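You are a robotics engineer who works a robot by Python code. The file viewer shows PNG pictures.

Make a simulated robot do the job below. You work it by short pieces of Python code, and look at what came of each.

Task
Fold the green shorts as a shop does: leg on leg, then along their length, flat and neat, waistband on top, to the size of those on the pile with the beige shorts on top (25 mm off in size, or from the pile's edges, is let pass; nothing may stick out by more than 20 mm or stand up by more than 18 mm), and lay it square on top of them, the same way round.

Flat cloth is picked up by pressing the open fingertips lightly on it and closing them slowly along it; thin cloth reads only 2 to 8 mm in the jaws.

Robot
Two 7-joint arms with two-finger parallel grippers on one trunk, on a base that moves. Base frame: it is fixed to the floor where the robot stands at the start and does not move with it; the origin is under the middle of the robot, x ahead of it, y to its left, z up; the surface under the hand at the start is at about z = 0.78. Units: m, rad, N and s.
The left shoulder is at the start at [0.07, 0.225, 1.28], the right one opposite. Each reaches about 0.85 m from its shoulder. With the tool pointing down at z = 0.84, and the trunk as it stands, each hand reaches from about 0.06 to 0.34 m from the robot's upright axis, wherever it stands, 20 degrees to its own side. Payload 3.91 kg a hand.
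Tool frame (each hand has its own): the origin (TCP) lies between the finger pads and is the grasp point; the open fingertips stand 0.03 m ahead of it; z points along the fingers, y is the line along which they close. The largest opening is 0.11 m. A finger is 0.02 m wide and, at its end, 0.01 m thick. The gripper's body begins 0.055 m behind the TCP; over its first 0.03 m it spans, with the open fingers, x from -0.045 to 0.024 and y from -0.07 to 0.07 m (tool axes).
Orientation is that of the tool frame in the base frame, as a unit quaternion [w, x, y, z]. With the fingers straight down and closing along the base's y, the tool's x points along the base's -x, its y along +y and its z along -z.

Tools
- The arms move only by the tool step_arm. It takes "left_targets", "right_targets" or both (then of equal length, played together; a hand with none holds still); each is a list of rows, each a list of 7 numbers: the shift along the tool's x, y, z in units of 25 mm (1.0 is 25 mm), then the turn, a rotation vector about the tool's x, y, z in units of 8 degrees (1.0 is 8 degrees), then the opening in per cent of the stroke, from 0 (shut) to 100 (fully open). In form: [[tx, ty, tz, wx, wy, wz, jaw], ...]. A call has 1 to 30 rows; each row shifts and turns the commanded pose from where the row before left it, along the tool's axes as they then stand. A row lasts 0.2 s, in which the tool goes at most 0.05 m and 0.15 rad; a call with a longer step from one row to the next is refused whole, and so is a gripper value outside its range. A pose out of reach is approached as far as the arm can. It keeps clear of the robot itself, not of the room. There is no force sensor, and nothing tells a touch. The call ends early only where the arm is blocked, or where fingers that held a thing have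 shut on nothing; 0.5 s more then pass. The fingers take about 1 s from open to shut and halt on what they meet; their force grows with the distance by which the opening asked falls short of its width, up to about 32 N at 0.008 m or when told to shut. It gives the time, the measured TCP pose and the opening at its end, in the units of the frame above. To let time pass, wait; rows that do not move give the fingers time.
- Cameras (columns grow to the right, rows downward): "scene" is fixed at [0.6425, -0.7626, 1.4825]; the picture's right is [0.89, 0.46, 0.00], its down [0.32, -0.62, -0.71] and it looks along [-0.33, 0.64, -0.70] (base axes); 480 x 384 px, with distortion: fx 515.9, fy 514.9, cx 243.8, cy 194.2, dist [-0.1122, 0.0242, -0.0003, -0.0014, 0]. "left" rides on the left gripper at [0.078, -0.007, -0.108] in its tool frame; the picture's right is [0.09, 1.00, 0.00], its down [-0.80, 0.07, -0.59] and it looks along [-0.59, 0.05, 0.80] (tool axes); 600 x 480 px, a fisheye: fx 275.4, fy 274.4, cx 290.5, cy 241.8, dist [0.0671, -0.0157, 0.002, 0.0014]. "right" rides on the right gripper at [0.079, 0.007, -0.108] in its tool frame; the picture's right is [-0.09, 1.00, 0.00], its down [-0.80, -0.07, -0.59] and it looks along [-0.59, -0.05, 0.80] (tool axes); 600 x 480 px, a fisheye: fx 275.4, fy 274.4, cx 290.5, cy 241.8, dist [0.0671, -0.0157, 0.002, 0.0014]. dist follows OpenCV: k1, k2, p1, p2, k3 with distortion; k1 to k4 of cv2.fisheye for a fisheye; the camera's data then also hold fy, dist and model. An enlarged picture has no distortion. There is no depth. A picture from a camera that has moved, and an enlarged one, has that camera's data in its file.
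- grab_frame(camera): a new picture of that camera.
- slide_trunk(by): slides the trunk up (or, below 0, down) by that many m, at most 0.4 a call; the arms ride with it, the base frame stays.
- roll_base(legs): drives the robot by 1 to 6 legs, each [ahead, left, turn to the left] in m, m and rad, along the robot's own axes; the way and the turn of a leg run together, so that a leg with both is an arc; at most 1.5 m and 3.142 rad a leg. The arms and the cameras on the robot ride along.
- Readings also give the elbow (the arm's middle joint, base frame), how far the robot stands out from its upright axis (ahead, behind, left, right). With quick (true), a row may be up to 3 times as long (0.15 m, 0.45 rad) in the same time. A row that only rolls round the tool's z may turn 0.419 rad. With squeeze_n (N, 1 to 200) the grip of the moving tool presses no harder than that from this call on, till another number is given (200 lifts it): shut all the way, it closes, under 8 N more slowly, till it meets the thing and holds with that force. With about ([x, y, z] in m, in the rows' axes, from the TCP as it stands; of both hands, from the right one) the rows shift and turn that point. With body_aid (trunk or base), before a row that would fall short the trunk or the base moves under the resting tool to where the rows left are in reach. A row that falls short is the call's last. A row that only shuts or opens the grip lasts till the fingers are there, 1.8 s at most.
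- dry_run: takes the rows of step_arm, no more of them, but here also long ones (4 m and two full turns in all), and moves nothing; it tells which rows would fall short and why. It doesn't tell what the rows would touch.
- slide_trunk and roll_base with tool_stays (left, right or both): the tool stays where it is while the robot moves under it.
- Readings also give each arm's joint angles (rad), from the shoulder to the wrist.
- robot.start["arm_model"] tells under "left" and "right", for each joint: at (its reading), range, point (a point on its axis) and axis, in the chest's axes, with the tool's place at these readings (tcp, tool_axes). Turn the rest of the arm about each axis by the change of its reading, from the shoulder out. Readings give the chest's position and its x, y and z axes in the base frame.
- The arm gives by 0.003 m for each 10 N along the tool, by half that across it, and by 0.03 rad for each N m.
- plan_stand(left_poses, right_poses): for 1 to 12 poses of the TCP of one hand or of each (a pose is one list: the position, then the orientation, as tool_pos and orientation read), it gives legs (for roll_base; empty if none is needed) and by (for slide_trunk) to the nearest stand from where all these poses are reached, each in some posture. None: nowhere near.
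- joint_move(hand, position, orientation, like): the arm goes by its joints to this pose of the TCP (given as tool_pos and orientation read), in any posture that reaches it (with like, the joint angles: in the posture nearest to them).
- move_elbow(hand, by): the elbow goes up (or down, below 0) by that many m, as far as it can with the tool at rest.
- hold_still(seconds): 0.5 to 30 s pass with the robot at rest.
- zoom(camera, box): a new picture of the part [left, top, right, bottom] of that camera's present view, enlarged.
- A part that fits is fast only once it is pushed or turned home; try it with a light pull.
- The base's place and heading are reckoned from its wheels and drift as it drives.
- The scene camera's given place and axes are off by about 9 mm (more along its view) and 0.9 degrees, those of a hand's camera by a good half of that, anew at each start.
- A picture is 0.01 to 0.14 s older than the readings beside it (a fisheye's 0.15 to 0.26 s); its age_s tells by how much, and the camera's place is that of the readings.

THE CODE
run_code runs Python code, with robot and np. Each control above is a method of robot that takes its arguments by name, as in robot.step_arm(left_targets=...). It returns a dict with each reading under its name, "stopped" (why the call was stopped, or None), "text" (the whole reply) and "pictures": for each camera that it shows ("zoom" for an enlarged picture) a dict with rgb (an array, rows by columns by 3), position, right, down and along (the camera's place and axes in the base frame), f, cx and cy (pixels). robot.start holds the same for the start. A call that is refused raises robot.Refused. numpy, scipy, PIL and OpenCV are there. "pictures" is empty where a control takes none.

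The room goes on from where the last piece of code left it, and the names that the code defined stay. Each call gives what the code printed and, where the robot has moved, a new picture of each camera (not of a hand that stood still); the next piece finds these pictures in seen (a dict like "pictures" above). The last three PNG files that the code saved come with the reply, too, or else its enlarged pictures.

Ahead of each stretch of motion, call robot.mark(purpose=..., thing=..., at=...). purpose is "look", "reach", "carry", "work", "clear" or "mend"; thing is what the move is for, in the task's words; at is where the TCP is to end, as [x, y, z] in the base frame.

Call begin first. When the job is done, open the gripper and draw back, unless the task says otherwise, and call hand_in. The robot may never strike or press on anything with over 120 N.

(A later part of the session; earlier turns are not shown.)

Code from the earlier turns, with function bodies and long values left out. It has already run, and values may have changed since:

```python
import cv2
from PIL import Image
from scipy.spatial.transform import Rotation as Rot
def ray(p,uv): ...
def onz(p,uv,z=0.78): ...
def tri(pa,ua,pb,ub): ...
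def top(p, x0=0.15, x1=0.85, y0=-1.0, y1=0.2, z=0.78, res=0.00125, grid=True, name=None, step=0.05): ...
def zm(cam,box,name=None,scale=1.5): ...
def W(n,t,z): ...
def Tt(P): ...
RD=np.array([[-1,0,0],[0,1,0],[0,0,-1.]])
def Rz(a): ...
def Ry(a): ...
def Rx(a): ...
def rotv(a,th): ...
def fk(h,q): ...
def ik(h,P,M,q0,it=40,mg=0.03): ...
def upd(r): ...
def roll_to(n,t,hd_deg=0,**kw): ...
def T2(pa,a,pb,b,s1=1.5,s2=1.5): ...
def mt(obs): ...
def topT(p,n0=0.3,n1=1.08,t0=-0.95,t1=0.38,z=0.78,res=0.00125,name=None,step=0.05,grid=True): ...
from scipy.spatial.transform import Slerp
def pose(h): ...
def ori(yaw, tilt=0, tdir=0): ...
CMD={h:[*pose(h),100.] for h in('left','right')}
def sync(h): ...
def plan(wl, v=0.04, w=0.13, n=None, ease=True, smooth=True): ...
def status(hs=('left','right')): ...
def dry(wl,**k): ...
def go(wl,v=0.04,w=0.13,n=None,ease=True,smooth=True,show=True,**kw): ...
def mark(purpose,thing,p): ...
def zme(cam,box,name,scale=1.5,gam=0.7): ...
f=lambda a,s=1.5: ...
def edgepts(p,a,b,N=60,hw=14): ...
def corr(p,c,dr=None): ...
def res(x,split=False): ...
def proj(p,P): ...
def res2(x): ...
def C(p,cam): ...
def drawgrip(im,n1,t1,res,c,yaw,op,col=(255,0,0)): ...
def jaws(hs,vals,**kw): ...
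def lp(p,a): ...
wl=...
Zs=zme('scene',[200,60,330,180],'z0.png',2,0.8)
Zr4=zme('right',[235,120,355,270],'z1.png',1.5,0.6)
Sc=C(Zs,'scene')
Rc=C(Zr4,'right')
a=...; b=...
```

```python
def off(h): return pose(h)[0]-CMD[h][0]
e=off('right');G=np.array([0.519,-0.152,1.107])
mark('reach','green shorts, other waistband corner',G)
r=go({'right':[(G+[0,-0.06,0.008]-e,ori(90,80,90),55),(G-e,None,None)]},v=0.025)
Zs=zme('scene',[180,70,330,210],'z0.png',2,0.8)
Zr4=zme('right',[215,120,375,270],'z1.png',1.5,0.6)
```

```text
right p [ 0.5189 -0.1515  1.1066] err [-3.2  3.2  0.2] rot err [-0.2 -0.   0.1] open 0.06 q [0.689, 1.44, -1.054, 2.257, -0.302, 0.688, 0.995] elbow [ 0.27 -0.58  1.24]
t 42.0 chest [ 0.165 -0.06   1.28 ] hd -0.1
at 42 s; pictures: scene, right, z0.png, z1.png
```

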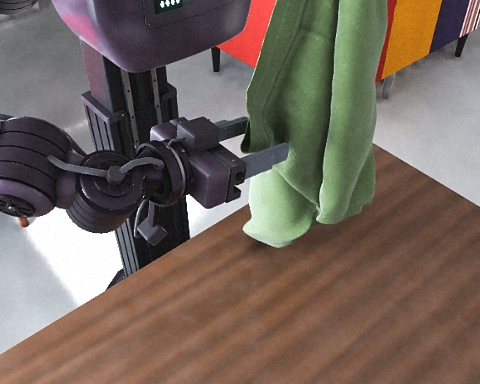

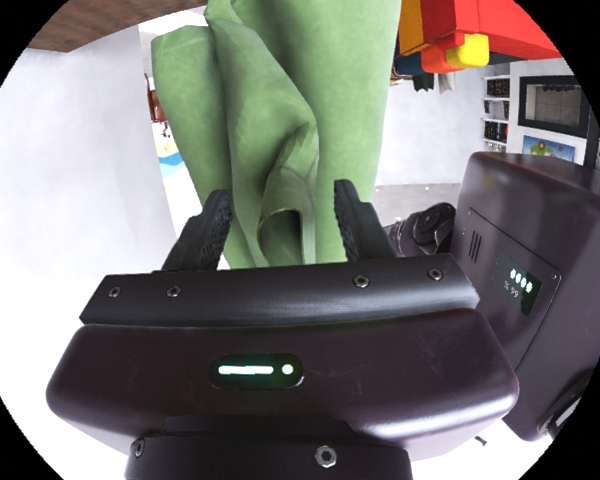

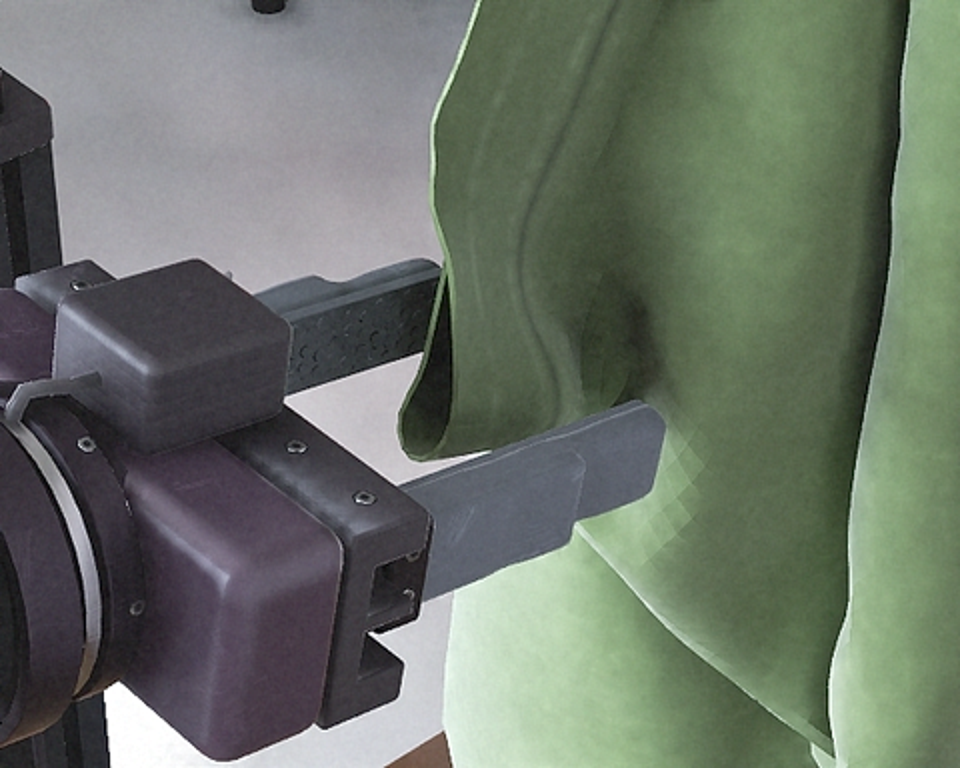

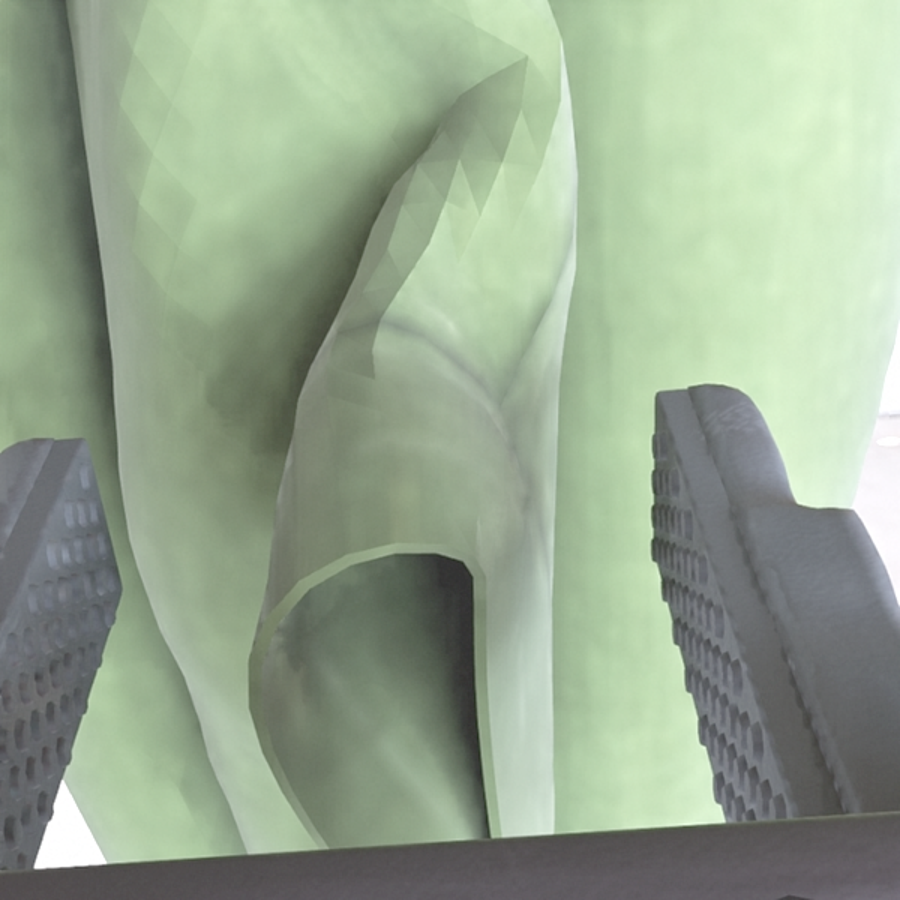

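```python
Sc=C(Zs,'scene');Rc=C(Zr4,'right')
P,e_=mt([(Sc,f((418,458),2)),(Rc,f((400,548)))]);p,R=pose('right');loc=R.T@(P-p);print(P,e_,loc)
if -0.005<loc[0]<0.025 and loc[2]<0.012:
    r=jaws('right',[25,0])
    Zs=zme('scene',[180,70,330,210],'z0.png',2,0.8)
```

```text
[ 0.5175 -0.1566  1.0925] [[-1.6, -1.9], [-7.0, -4.7]] [ 0.01477776  0.00143029 -0.00250083]
right p [ 0.5194 -0.1516  1.1067] err [-2.7  3.   0.3] rot err [-0.3  0.2  0.1] open 0.0033 q [0.689, 1.44, -1.052, 2.257, -0.305, 0.686, 0.998] elbow [ 0.27 -0.58  1.24]
t 45.1 chest [ 0.165 -0.06   1.28 ] hd -0.1
at 46 s; pictures: scene, right, z0.png
```

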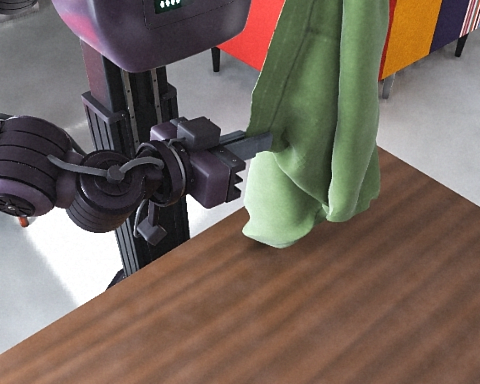

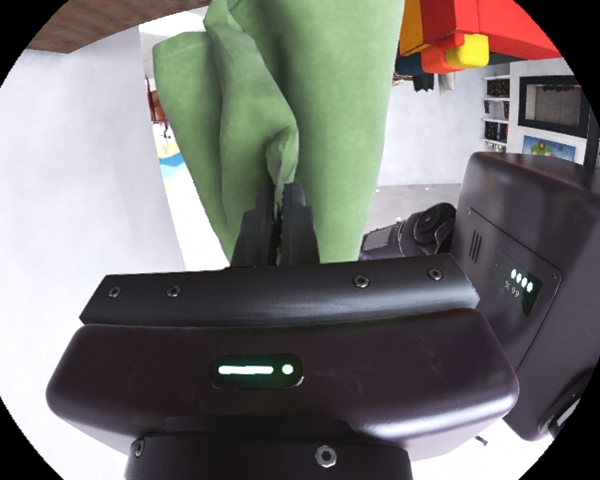

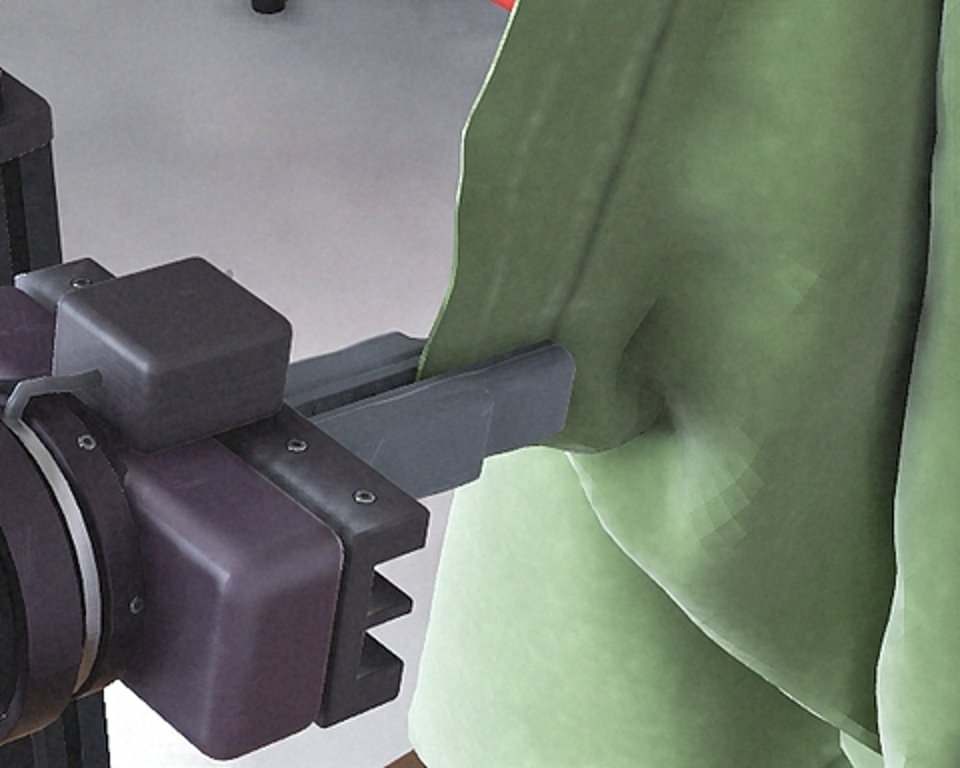

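```python
PD={'left':0.025,'right':0.015}
def pinch(h): p,R=pose(h);return p+R[:,2]*PD[h]
print(pinch('left'),pinch('right'),np.linalg.norm(pinch('left')-pinch('right')))
def at(h,P,R,j=None,comp=True): return (np.array(P,float)-R[:,2]*PD[h]-(OFF[h] if comp else 0),R,j)
OFF={h:off(h) for h in('left','right')};print(OFF)
def mid(Ra,Rb,s=0.5): return Slerp([0,1],Rot.from_matrix([Ra,Rb]))(s).as_matrix()
for tilt,n_,z_ in((35,0.52,1.33),(45,0.52,1.33),(55,0.54,1.33)):
    Rf=ori(90,tilt,0)
    wl={'left':[at('left',(0.525,0.07,1.41),mid(CMD['left'][1],Rf)),at('left',(n_,0.145,z_),Rf)],
        'right':[at('right',(0.52,-0.2,1.22),mid(CMD['right'][1],Rf)),at('right',(n_,-0.205,z_),Rf)]}
    dry(wl)
```

```text
[ 0.52147834 -0.02637386  1.4407388 ] [ 0.51935973 -0.13688568  1.10402814] 0.35438879464528245
{'left': array([-0.00357709,  0.00354873,  0.00086059]), 'right': array([-0.00267236,  0.0030498 ,  0.0003    ])}
rows 15
left hand would fall short: row 12, 13, 14, 15 (row 12: joint 1, 5 at its end (1 is at the shoulder); short by 0.015 m and 0.122 rad; another posture of the arm reaches the last pose; with body_aid the robot looks for a place from which the rows are in reach)
rows 15
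left hand would fall short: row 12, 13, 14, 15 (row 12: joint 1, 5 at its end (1 is at the shoulder); short by 0.006 m and 0.052 rad; another posture of the arm reaches the last pose; with body_aid the robot looks for a place from which the rows are in reach)
right hand would fall short: row 8, 9 (row 8: joint 4, 5 at its end (1 is at the shoulder); short by 0.015 m and 0.122 rad; another posture of the arm reaches the last pose; with body_aid the robot looks for a place from which the rows are in reach)
rows 15
left hand would fall short: row 13, 14, 15 (row 13: joint 1, 4, 5 at its end (1 is at the shoulder); short by 0.005 m and 0.035 rad; the last pose is in reach with the trunk moved by -0.05 m; with body_aid the robot looks for a place from which the rows are in reach)
right hand would fall short: row 6, 7, 8, 9, 10, 11, 13 (row 6: joint 4, 5 at its end (1 is at the shoulder); short by 0.012 m and 0.087 rad; another posture of the arm reaches the last pose; with body_aid the robot looks for a place from which the rows are in reach)
at 46 s; pictures: scene
```

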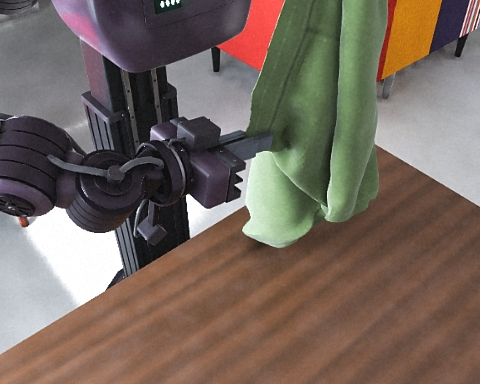

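```python
def hold(h,fw,inw,yaw=90):
    s=1 if h=='left' else -1
    return Ry(-fw)@Rx(-s*inw)@Rz(yaw)@RD
print(hold('left',0,30)[:,2],hold('right',0,30)[:,2])
def dq(wl,**k):
    rows,_=plan(wl,**k);r=robot.dry_run(**{h+'_targets':x[:30] for h,x in rows.items()})
    t=r['text'];return 'ok' if 'every row' in t else ' | '.join(l[:110] for l in t.split('\n'))
for n_,z_ in((0.52,1.31),(0.60,1.31)):
  for fw,inw in((15,0),(15,20),(30,20),(30,35),(45,20),(60,10)):
    Rl=hold('left',fw,inw);Rr=hold('right',fw,inw)
    wl={'left':[at('left',((0.525+n_)/2,0.07,1.40),mid(CMD['left'][1],Rl)),at('left',(n_,0.145,z_),Rl)],
        'right':[at('right',((0.525+n_)/2,-0.2,1.21),mid(CMD['right'][1],Rr)),at('right',(n_,-0.205,z_),Rr)]}
    print(n_,z_,fw,inw,dq(wl))
```

```text
[ 0.        -0.5       -0.8660254] [ 0.         0.5       -0.8660254]
0.52 1.31 15 0 left hand would fall short: row 11, 12, 13, 14 (row 11: joint 1, 5 at its end (1 is at the shoulder); short by
0.52 1.31 15 20 left hand would fall short: row 13, 14 (row 13: joint 1, 5 at its end (1 is at the shoulder); short by 0.01 m 
0.52 1.31 30 20 left hand would fall short: row 13 (row 13: joint 1, 5 at its end (1 is at the shoulder); short by 0.005 m and
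0.52 1.31 30 35 ok
0.52 1.31 45 20 right hand would fall short: row 8, 9, 10 (row 8: joint 4, 5 at its end (1 is at the shoulder); short by 0.008
0.52 1.31 60 10 left hand would fall short: row 11, 12, 13, 14 (row 11: joint 4 at its end (1 is at the shoulder); short by 0. | right hand would fall short: row 6, 7, 8, 9, 10, 11, 12, 13 (row 6: joint 4, 5 at its end (1 is at the shoulde
0.6 1.31 15 0 ok
0.6 1.31 15 20 ok
0.6 1.31 30 20 ok
0.6 1.31 30 35 ok
0.6 1.31 45 20 ok
0.6 1.31 60 10 left hand would fall short: row 14 (row 14: joint 4 at its end (1 is at the shoulder); short by 0.009 m and 0.
at 46 s; pictures: scene
```

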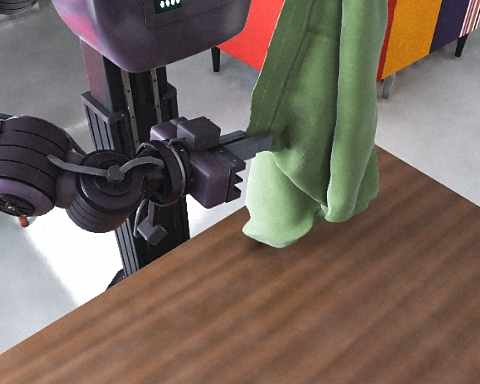

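```python
n_,z_=0.58,1.32
Rl=hold('left',25,18);Rr=hold('right',25,18)
wl={'left':[at('left',(0.555,0.07,1.41),mid(CMD['left'][1],Rl)),at('left',(n_,0.147,z_),Rl)],
    'right':[at('right',(0.555,-0.2,1.22),mid(CMD['right'][1],Rr)),at('right',(n_,-0.207,z_),Rr)]}
s=dq(wl,n=20);print(s)
if s=='ok':
    mark('work','green shorts: spread by the waistband',wl['right'][-1][0])
    r=go(wl,n=20)
```

```text
ok
left p [0.5713 0.1538 1.3423] err [-2.2  2.6  1.6] rot err [ 0.1 -0.1 -0.1] open 0.0087 q [2.796, 1.096, -1.909, 2.058, -1.461, 0.654, -2.126] elbow [0.29 0.42 1.42]
right p [ 0.5732 -0.2109  1.3329] err [-3.5  3.8  0.3] rot err [-0.2  0.  -0.2] open 0.0033 q [2.508, 0.972, -1.595, 2.084, -1.463, 0.564, 1.216] elbow [ 0.34 -0.52  1.43]
t 51.2 chest [ 0.165 -0.059  1.279] hd -0.1
at 51 s; pictures: scene, right, left
```

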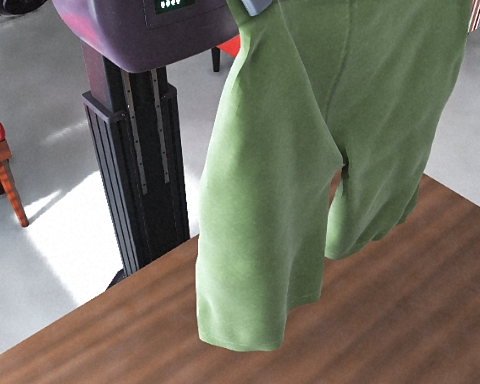

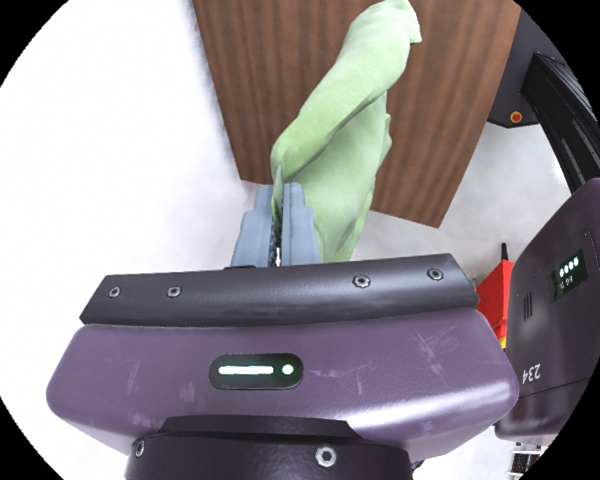

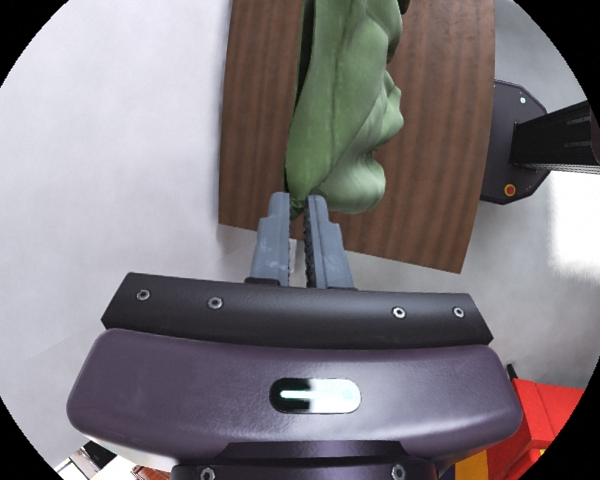

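```python
Zs=zme('scene',[150,0,480,370],'z0.png',2.3,0.8)
Zl5=zme('left',[220,0,440,230],'z1.png',1.5,0.8)
Zr5=zme('right',[220,0,450,270],'z2.png',1.5,1.3)
print(pinch('left'),pinch('right'),np.linalg.norm(pinch('left')-pinch('right')))
```

```text
[0.58138339 0.14610833 1.32076021] [ 0.57923033 -0.20633245  1.31995334] 0.35244828440374587
at 55 s; pictures: z0.png, z1.png, z2.png
```

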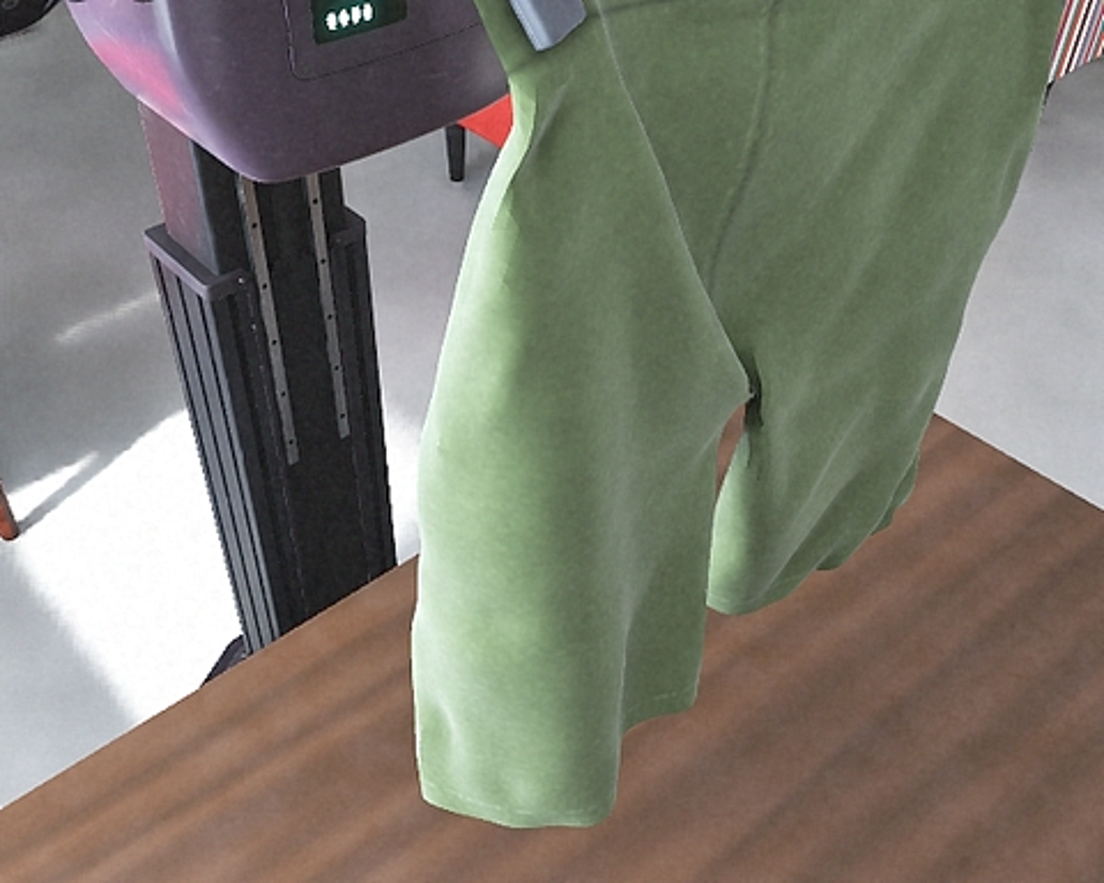

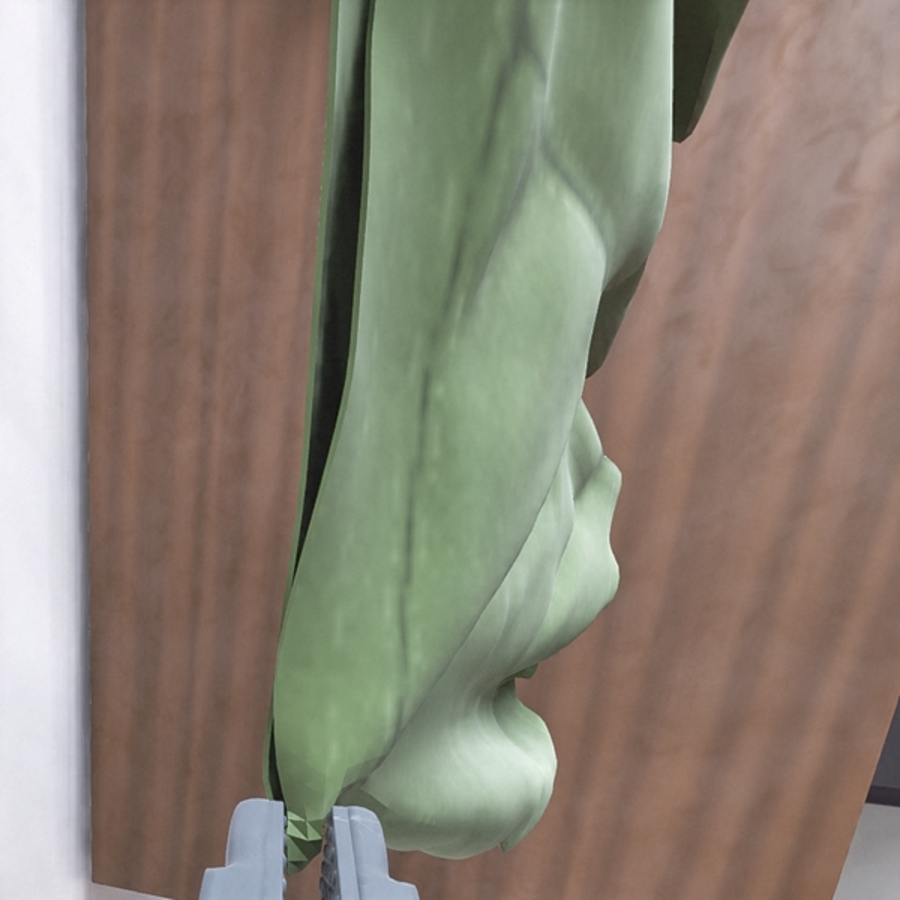

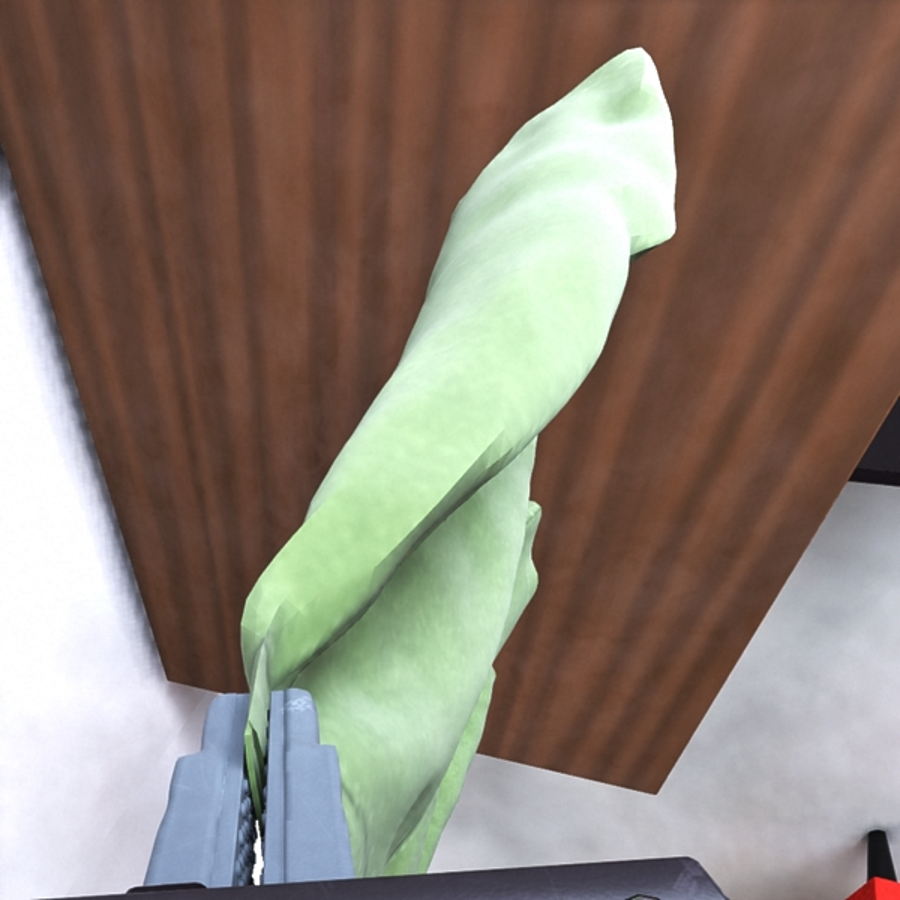

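```python
Sx=C(seen['scene'],'scene')
print('chair foot, sofa feet',Tt(onz(Sx,[(25,226),(216,71),(322,135),(387,98)],0.0)).round(2).tolist())
Sx=C(Zs,'scene')
for uv in((425,800),(590,826),(690,706),(735,612),(750,398)):
    d=Tt(ray(Sx,f(uv,2.3))[0]);o=Tt(Sx['position'])
    print(uv,[(o+d*(n-o[0])/d[0]).round(3).tolist() for n in (0.5,0.55,0.6)])
Image.fromarray(cv2.resize(seen['left']['rgb'],None,fx=1.5,fy=1.5)).save('a.png')
```

```text
chair foot, sofa feet [[-0.72, -0.23, 0.0], [-1.16, 1.09, 0.0], [-0.36, 1.11, 0.0], [-0.36, 1.62, 0.0]]
(425, 800) [[0.5, -0.228, 0.723], [0.55, -0.26, 0.823], [0.6, -0.292, 0.922]]
(590, 826) [[0.5, -0.051, 0.483], [0.55, -0.106, 0.614], [0.6, -0.161, 0.744]]
(690, 706) [[0.5, 0.073, 0.559], [0.55, 0.001, 0.68], [0.6, -0.07, 0.8]]
(735, 612) [[0.5, 0.115, 0.663], [0.55, 0.038, 0.77], [0.6, -0.039, 0.877]]
(750, 398) [[0.5, 0.078, 0.932], [0.55, 0.006, 1.004], [0.6, -0.066, 1.076]]
at 55 s; pictures: a.png
```

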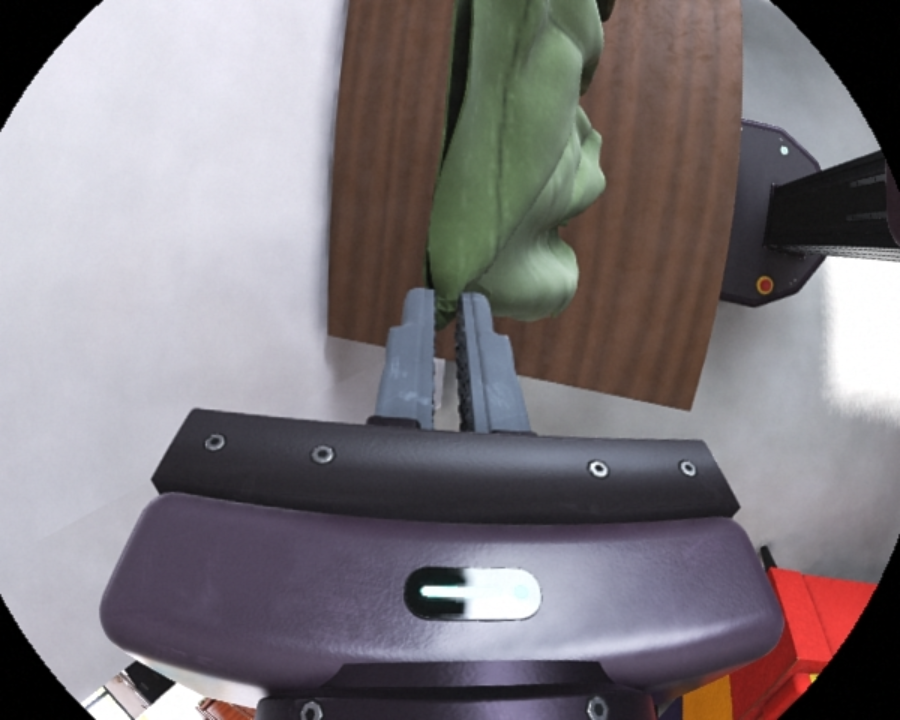

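```python
def resync():
    for h in('left','right'): sync(h);OFF[h]=np.zeros(3)
def after_base(before):
    # carry the commanded poses along with the robot
    for h in('left','right'):
        p0,R0=before[h];p1,R1=pose(h);dR=R1@R0.T
        CMD[h][0]=p1+dR@(CMD[h][0]-p0);CMD[h][1]=dR@CMD[h][1];OFF[h]=dR@OFF[h]
def roll(n,t,hd=0,**kw):
    b={h:pose(h) for h in('left','right')};r=roll_to(n,t,hd,**kw);after_base(b);status();return r
mark('work','green shorts: lay out flat',(0.28,-0.21,1.33))
r=roll(-0.13,-0.06)
```

```text
left p [0.2857 0.1539 1.3429] err [-2.2  2.6  1.6] rot err [ 0.1 -0.1 -0.1] open 0.0087 q [2.798, 1.098, -1.908, 2.061, -1.461, 0.654, -2.122] elbow [0.01 0.42 1.42]
right p [ 0.287  -0.2114  1.3343] err [-3.4  3.8  0.3] rot err [-0.2  0.  -0.2] open 0.0033 q [2.51, 0.974, -1.593, 2.086, -1.464, 0.565, 1.215] elbow [ 0.05 -0.52  1.43]
t 57.0 chest [-0.121 -0.058  1.279] hd -0.3
at 57 s; pictures: scene, right, left
```

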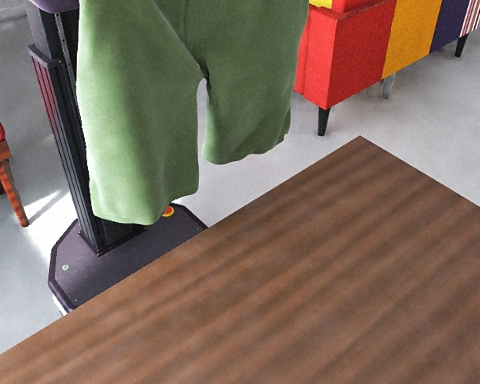

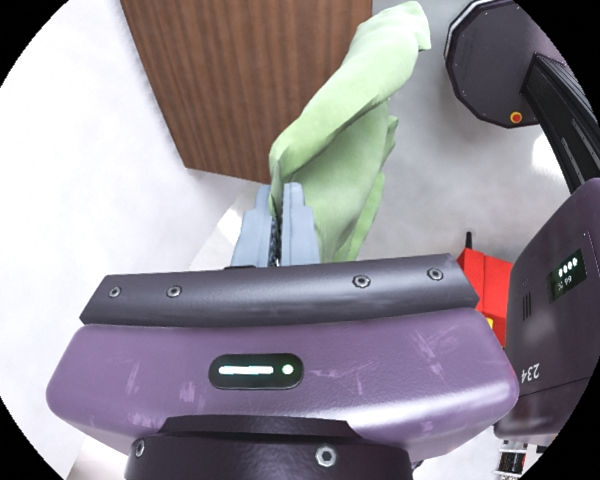

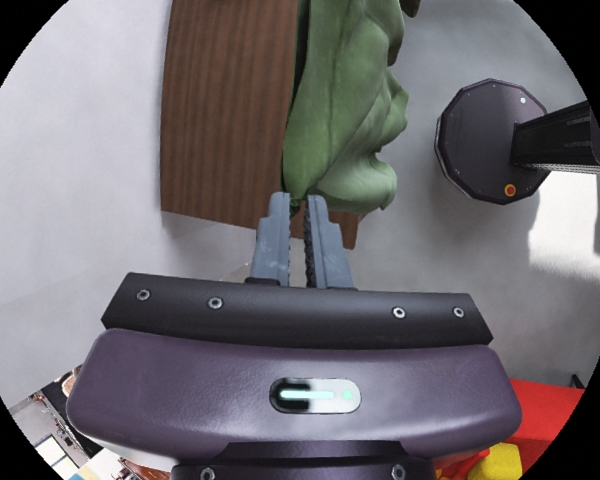

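```python
c0=-0.03;hw=0.179
def both(n,z,fw,inw,hw=hw,c=c0): return at('left',(n,c+hw,z),hold('left',fw,inw)),at('right',(n,c-hw,z),hold('right',fw,inw))
def two(L): return {'left':[a for a,b in L],'right':[b for a,b in L]}
wl=two([both(0.285,1.15,15,12),both(0.295,0.92,3,5),both(0.35,0.845,0,4),both(0.47,0.83,0,4)])
s=dq(wl,v=0.032);print(s)
if s=='ok':
    mark('work','green shorts: lay out flat',wl['right'][-1][0])
    r=go(wl,v=0.032)
```

```text
ok
left p [0.4736 0.1496 0.8559] err [-0.   2.4  1.8] rot err [ 0.2 -0.1 -0.1] open 0.0087 q [1.546, 0.393, -2.194, 1.037, -0.948, 0.332, -2.389] elbow [0.23 0.26 1.26]
right p [ 0.4705 -0.2118  0.8428] err [-2.2  1.3 -1.9] rot err [-0.2  0.1 -0. ] open 0.0033 q [1.496, 0.26, -2.161, 0.97, -0.958, 0.311, 0.819] elbow [ 0.24 -0.35  1.25]
t 65.6 chest [-0.116 -0.058  1.281] hd -0.3
at 66 s; pictures: scene, right, left
```

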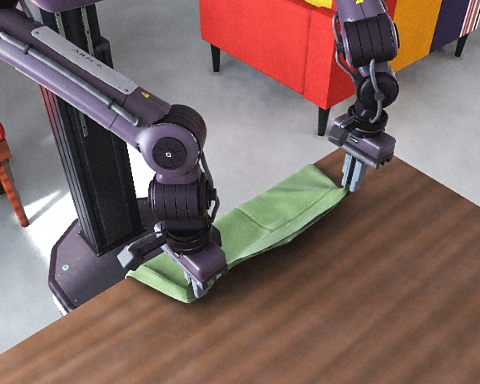

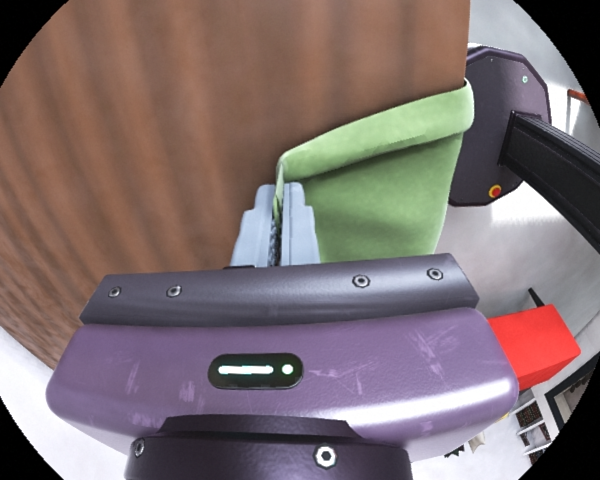

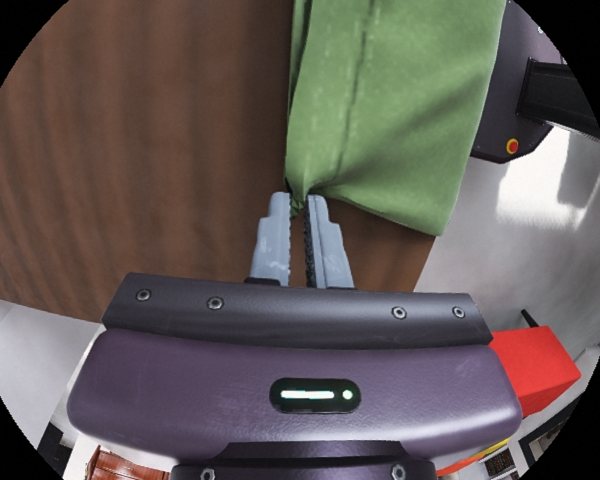

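```python
Zs=zme('scene',[110,130,370,330],'z0.png',2.3,0.8)
Zr5=zme('right',[250,40,500,270],'z2.png',1.5,1.0)
topT(C(seen['right'],'right'),0.25,0.55,-0.35,-0.05,0.79,0.0004,name='a.png')
```

```text
at 70 s; pictures: z0.png, z2.png, a.png
```

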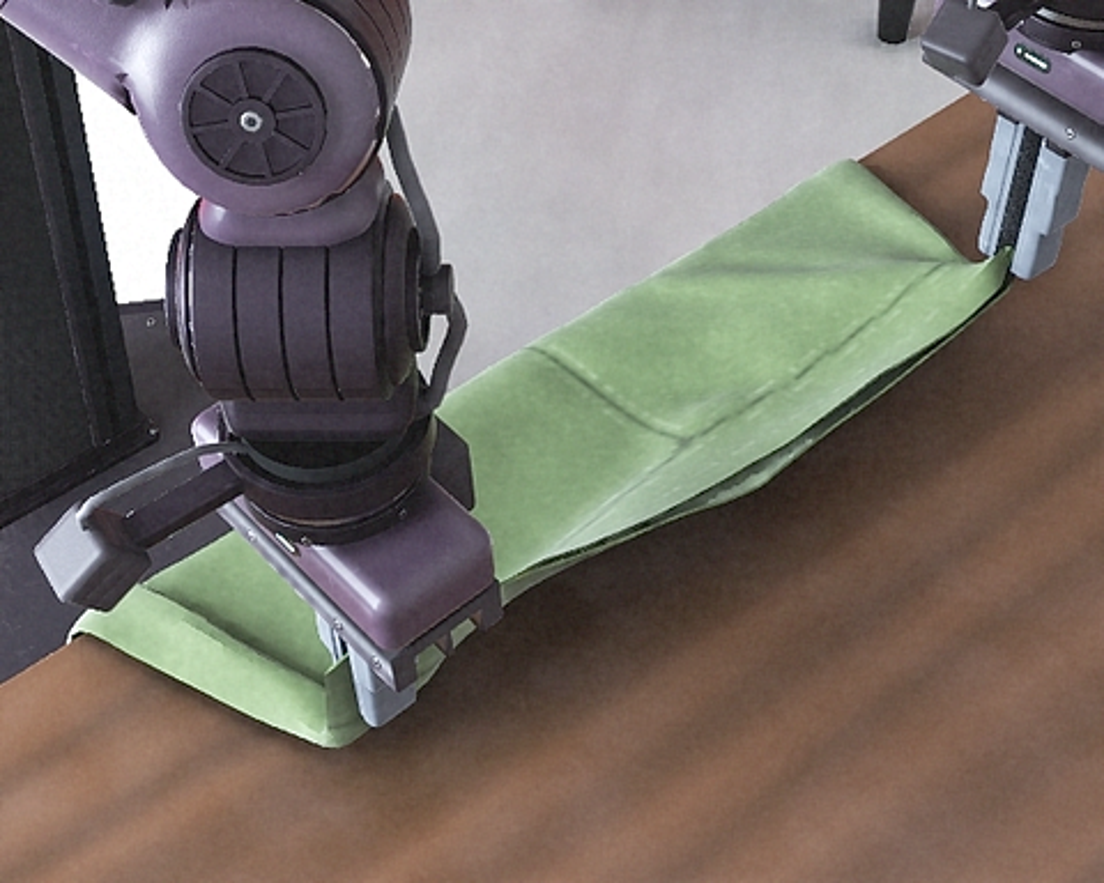

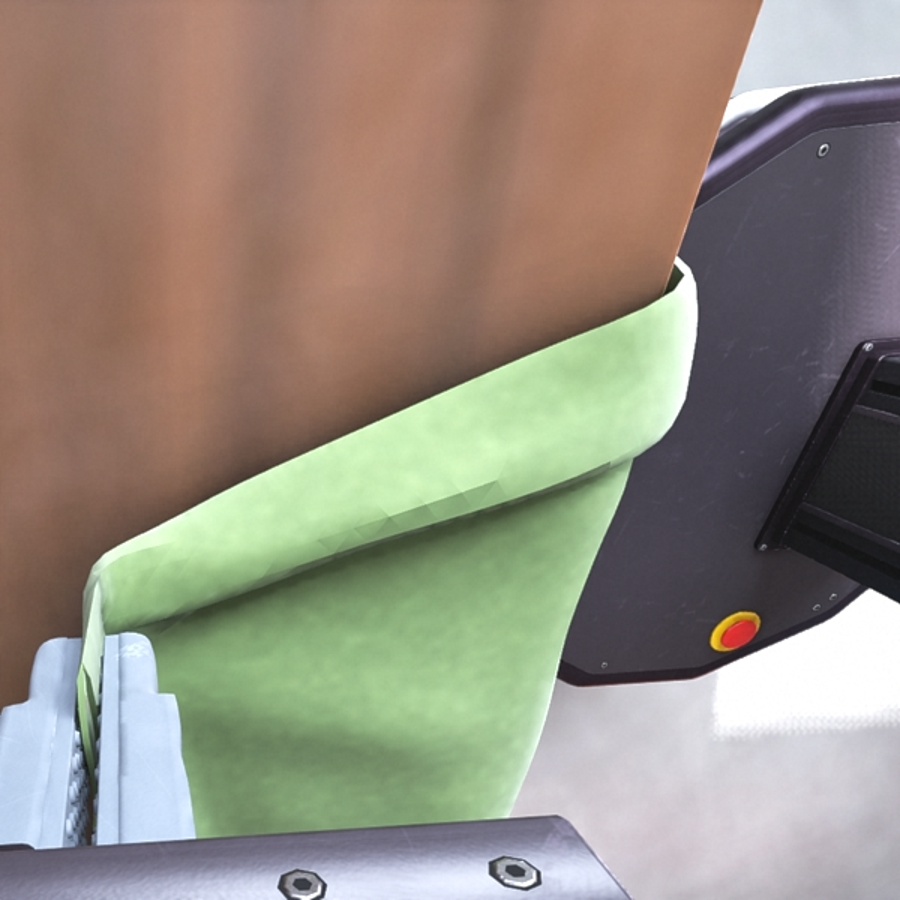

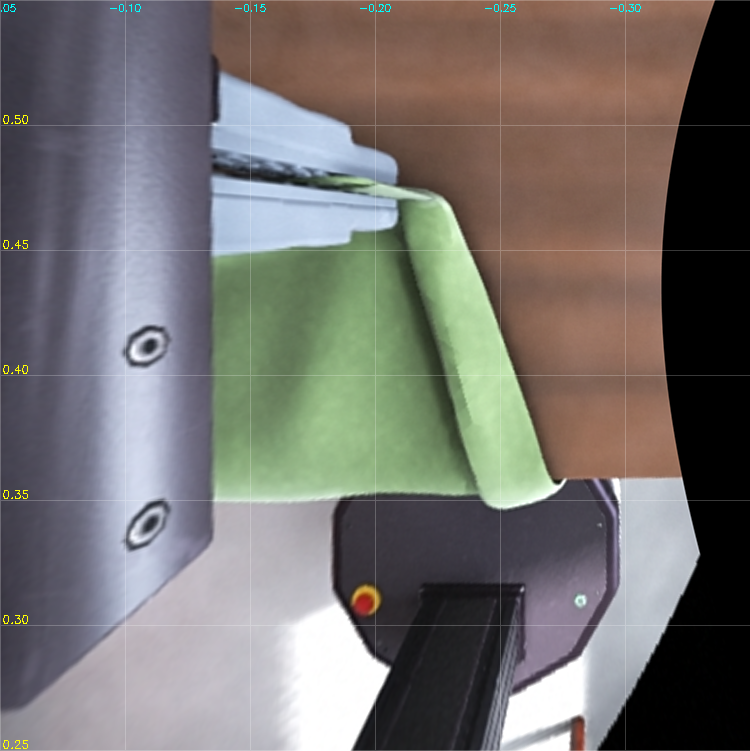

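```python
Sx=C(Zs,'scene')
print(Tt(onz(Sx,f([(852,160),(528,348),(75,635),(140,588)],2.3),0.787)).round(3))
print(Tt(onz(Sx,f([(685,440),(945,262),(335,745)],2.3),0.805)).round(3))
topT(C(seen['left'],'left'),0.25,0.55,-0.05,0.28,0.785,0.0004,name='a.png')
```

```text
[[ 0.352  0.177  0.787]
 [ 0.348 -0.031  0.787]
 [ 0.355 -0.273  0.787]
 [ 0.352 -0.24   0.787]]
[[ 0.448 -0.028  0.805]
 [ 0.444  0.14   0.805]
 [ 0.475 -0.231  0.805]]
at 70 s; pictures: a.png
```

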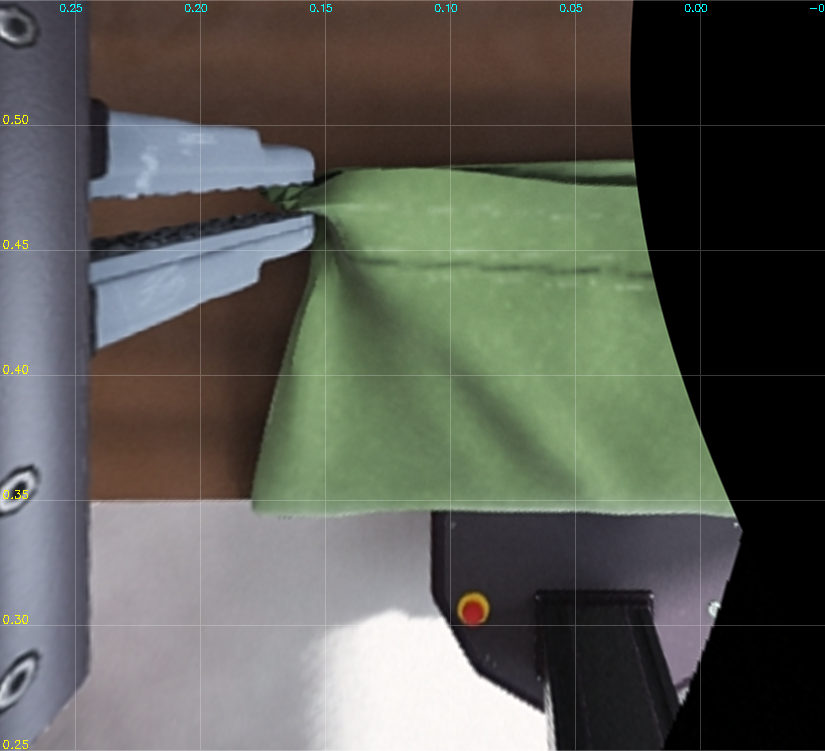

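```python
mark('work','green shorts: lay out flat',(0.82,-0.21,0.843))
r=roll(0.225,-0.06)
```

```text
left p [0.8194 0.153  0.8569] err [-0.   2.4  1.8] rot err [ 0.2 -0.1 -0.1] open 0.0084 q [1.548, 0.396, -2.192, 1.042, -0.946, 0.328, -2.388] elbow [0.58 0.27 1.26]
right p [ 0.818  -0.2091  0.8435] err [-2.2  1.3 -1.9] rot err [-0.2  0.1 -0. ] open 0.0033 q [1.497, 0.264, -2.161, 0.976, -0.958, 0.305, 0.82] elbow [ 0.59 -0.35  1.25]
t 73.2 chest [ 0.231 -0.058  1.281] hd -0.2
at 73 s; pictures: scene, right, left
```

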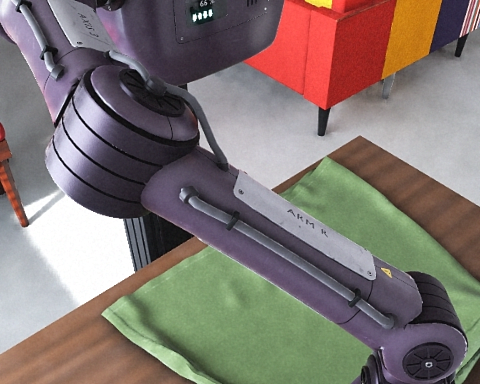

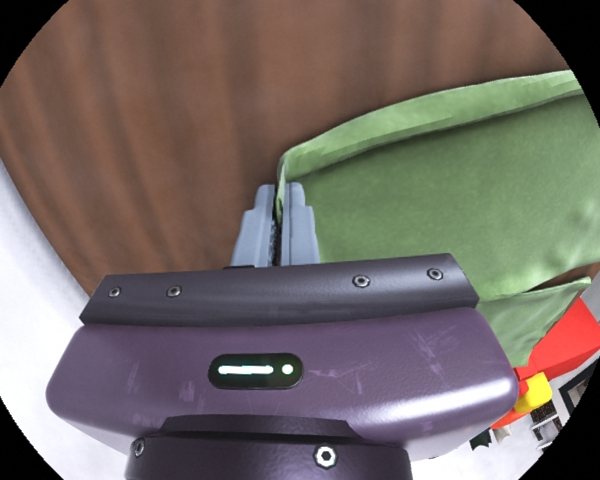

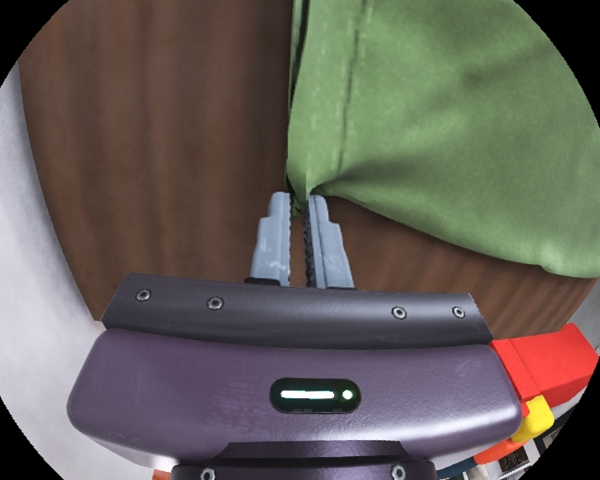

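```python
def tops(cams=('scene','right','left'),box=(0.30,0.92,-0.42,0.36),z=0.785,res=0.0009,src=None):
    src=src or seen
    for c in cams: topT(C(src[c],c),*box,z,res,name='t_%s.png'%c)
tops()
```

```text
at 73 s; pictures: t_scene.png, t_right.png, t_left.png
```

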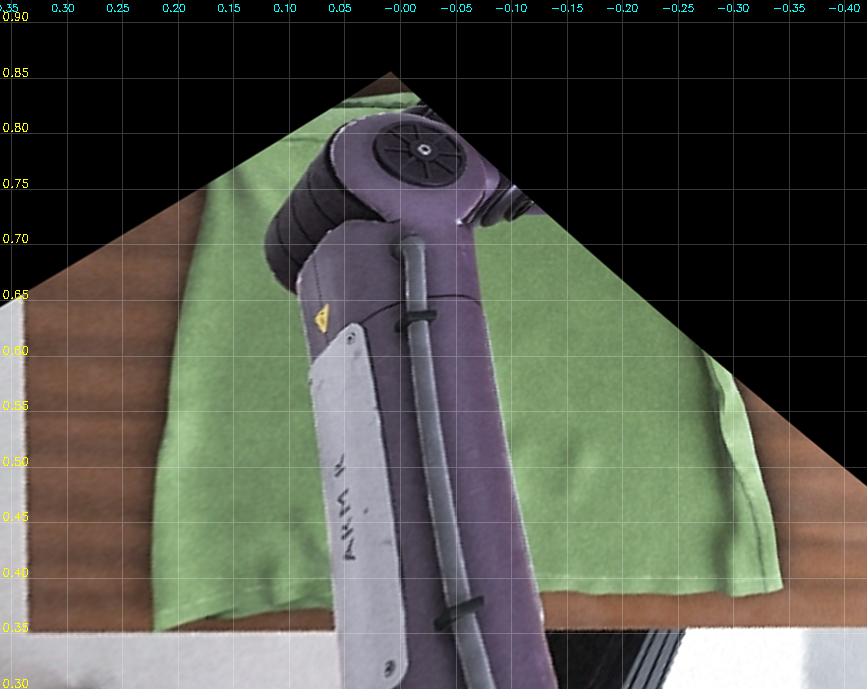

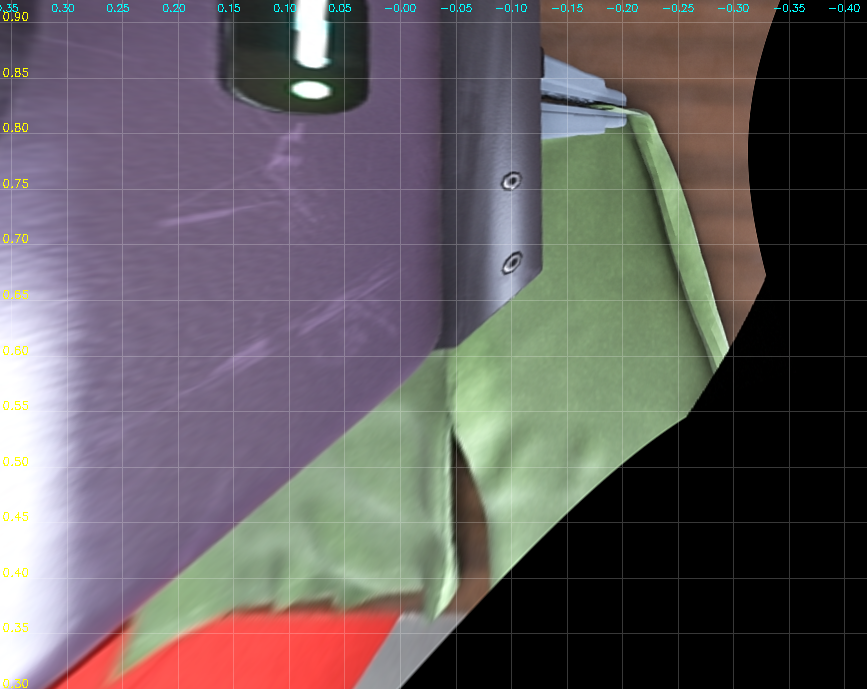

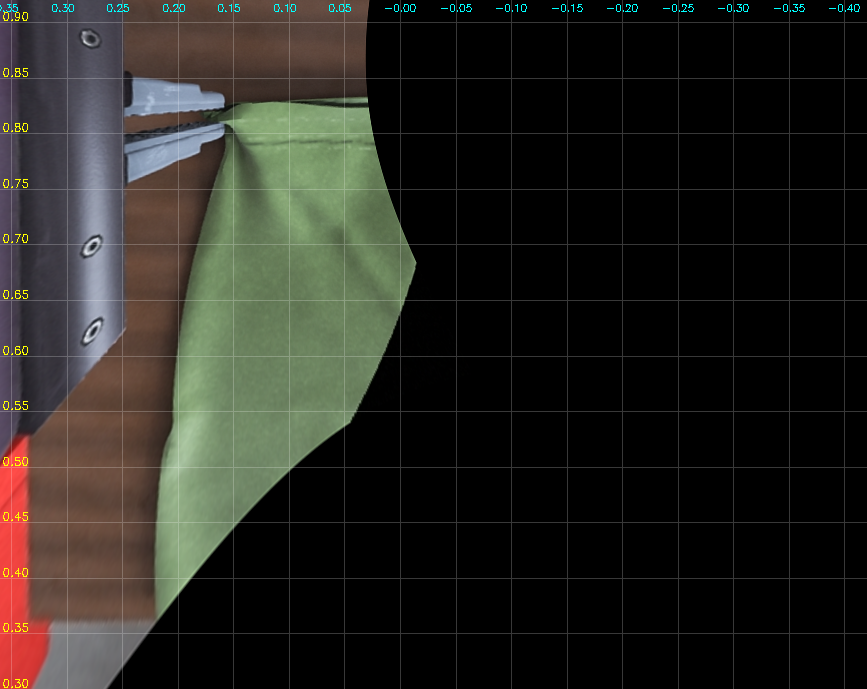

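```python
eL=off('left');eR=off('right');Rl=hold('left',4,4);Rr=hold('right',4,4)
wl={'left':[(np.array((0.838,0.153,0.821))-eL,Rl,0)],'right':[(np.array((0.832,-0.210,0.820))-eR,Rr,0)]}
print(dq(wl))
mark('work','green shorts: lay out flat',(0.832,-0.21,0.82))
r=go(wl,n=4)
mark('clear','green shorts',(0.84,-0.215,0.90))
r=jaws(['left','right'],[22])
wl={'left':[(np.array((0.858,0.156,0.835))-eL,hold('left',12,4),40),(np.array((0.85,0.16,0.90))-eL,hold('left',12,4),50)],
    'right':[(np.array((0.858,-0.213,0.835))-eR,hold('right',12,4),40),(np.array((0.85,-0.215,0.90))-eR,hold('right',12,4),50)]}
s=dq(wl,v=0.02);print(s)
if s=='ok': r=go(wl,v=0.02)
```

```text
ok
left p [0.8381 0.1529 0.8221] err [0.1 2.3 2.9] rot err [ 0.2 -0.2  0.1] open 0.0087 q [1.459, 0.342, -2.208, 0.916, -0.843, 0.298, -2.407] elbow [0.58 0.25 1.24]
right p [ 0.8325 -0.2104  0.8231] err [-1.7  0.9  1.2] rot err [-0.3 -0.2 -0.2] open 0.0036 q [1.445, 0.248, -2.164, 0.918, -0.881, 0.25, 0.812] elbow [ 0.59 -0.34  1.23]
t 74.4 chest [ 0.23  -0.058  1.282] hd -0.2
left p [0.8387 0.1526 0.8208] err [0.7 2.  1.6] rot err [ 0.2 -0.1  0.1] open 0.0246 q [1.459, 0.344, -2.206, 0.92, -0.843, 0.297, -2.405] elbow [0.58 0.25 1.24]
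right p [ 0.8321 -0.2099  0.82  ] err [-2.1  1.4 -1.9] rot err [-0.2 -0.1 -0.2] open 0.0246 q [1.443, 0.25, -2.164, 0.923, -0.88, 0.244, 0.813] elbow [ 0.59 -0.34  1.23]
t 76.0 chest [ 0.232 -0.058  1.281] hd -0.2
ok
left p [0.8507 0.1597 0.9001] err [0.6 2.1 1.9] rot err [ 0.1 -0.2 -0. ] open 0.0534 q [1.644, 0.518, -2.161, 1.222, -0.857, 0.138, -2.363] elbow [0.56 0.3  1.29]
right p [ 0.8503 -0.2142  0.9007] err [-1.9  2.1 -1.2] rot err [-0.2  0.2 -0.1] open 0.0531 q [1.621, 0.391, -2.121, 1.19, -0.897, 0.117, 0.873] elbow [ 0.58 -0.38  1.28]
t 77.7 chest [ 0.231 -0.058  1.281] hd -0.2
at 78 s; pictures: scene, right, left
```

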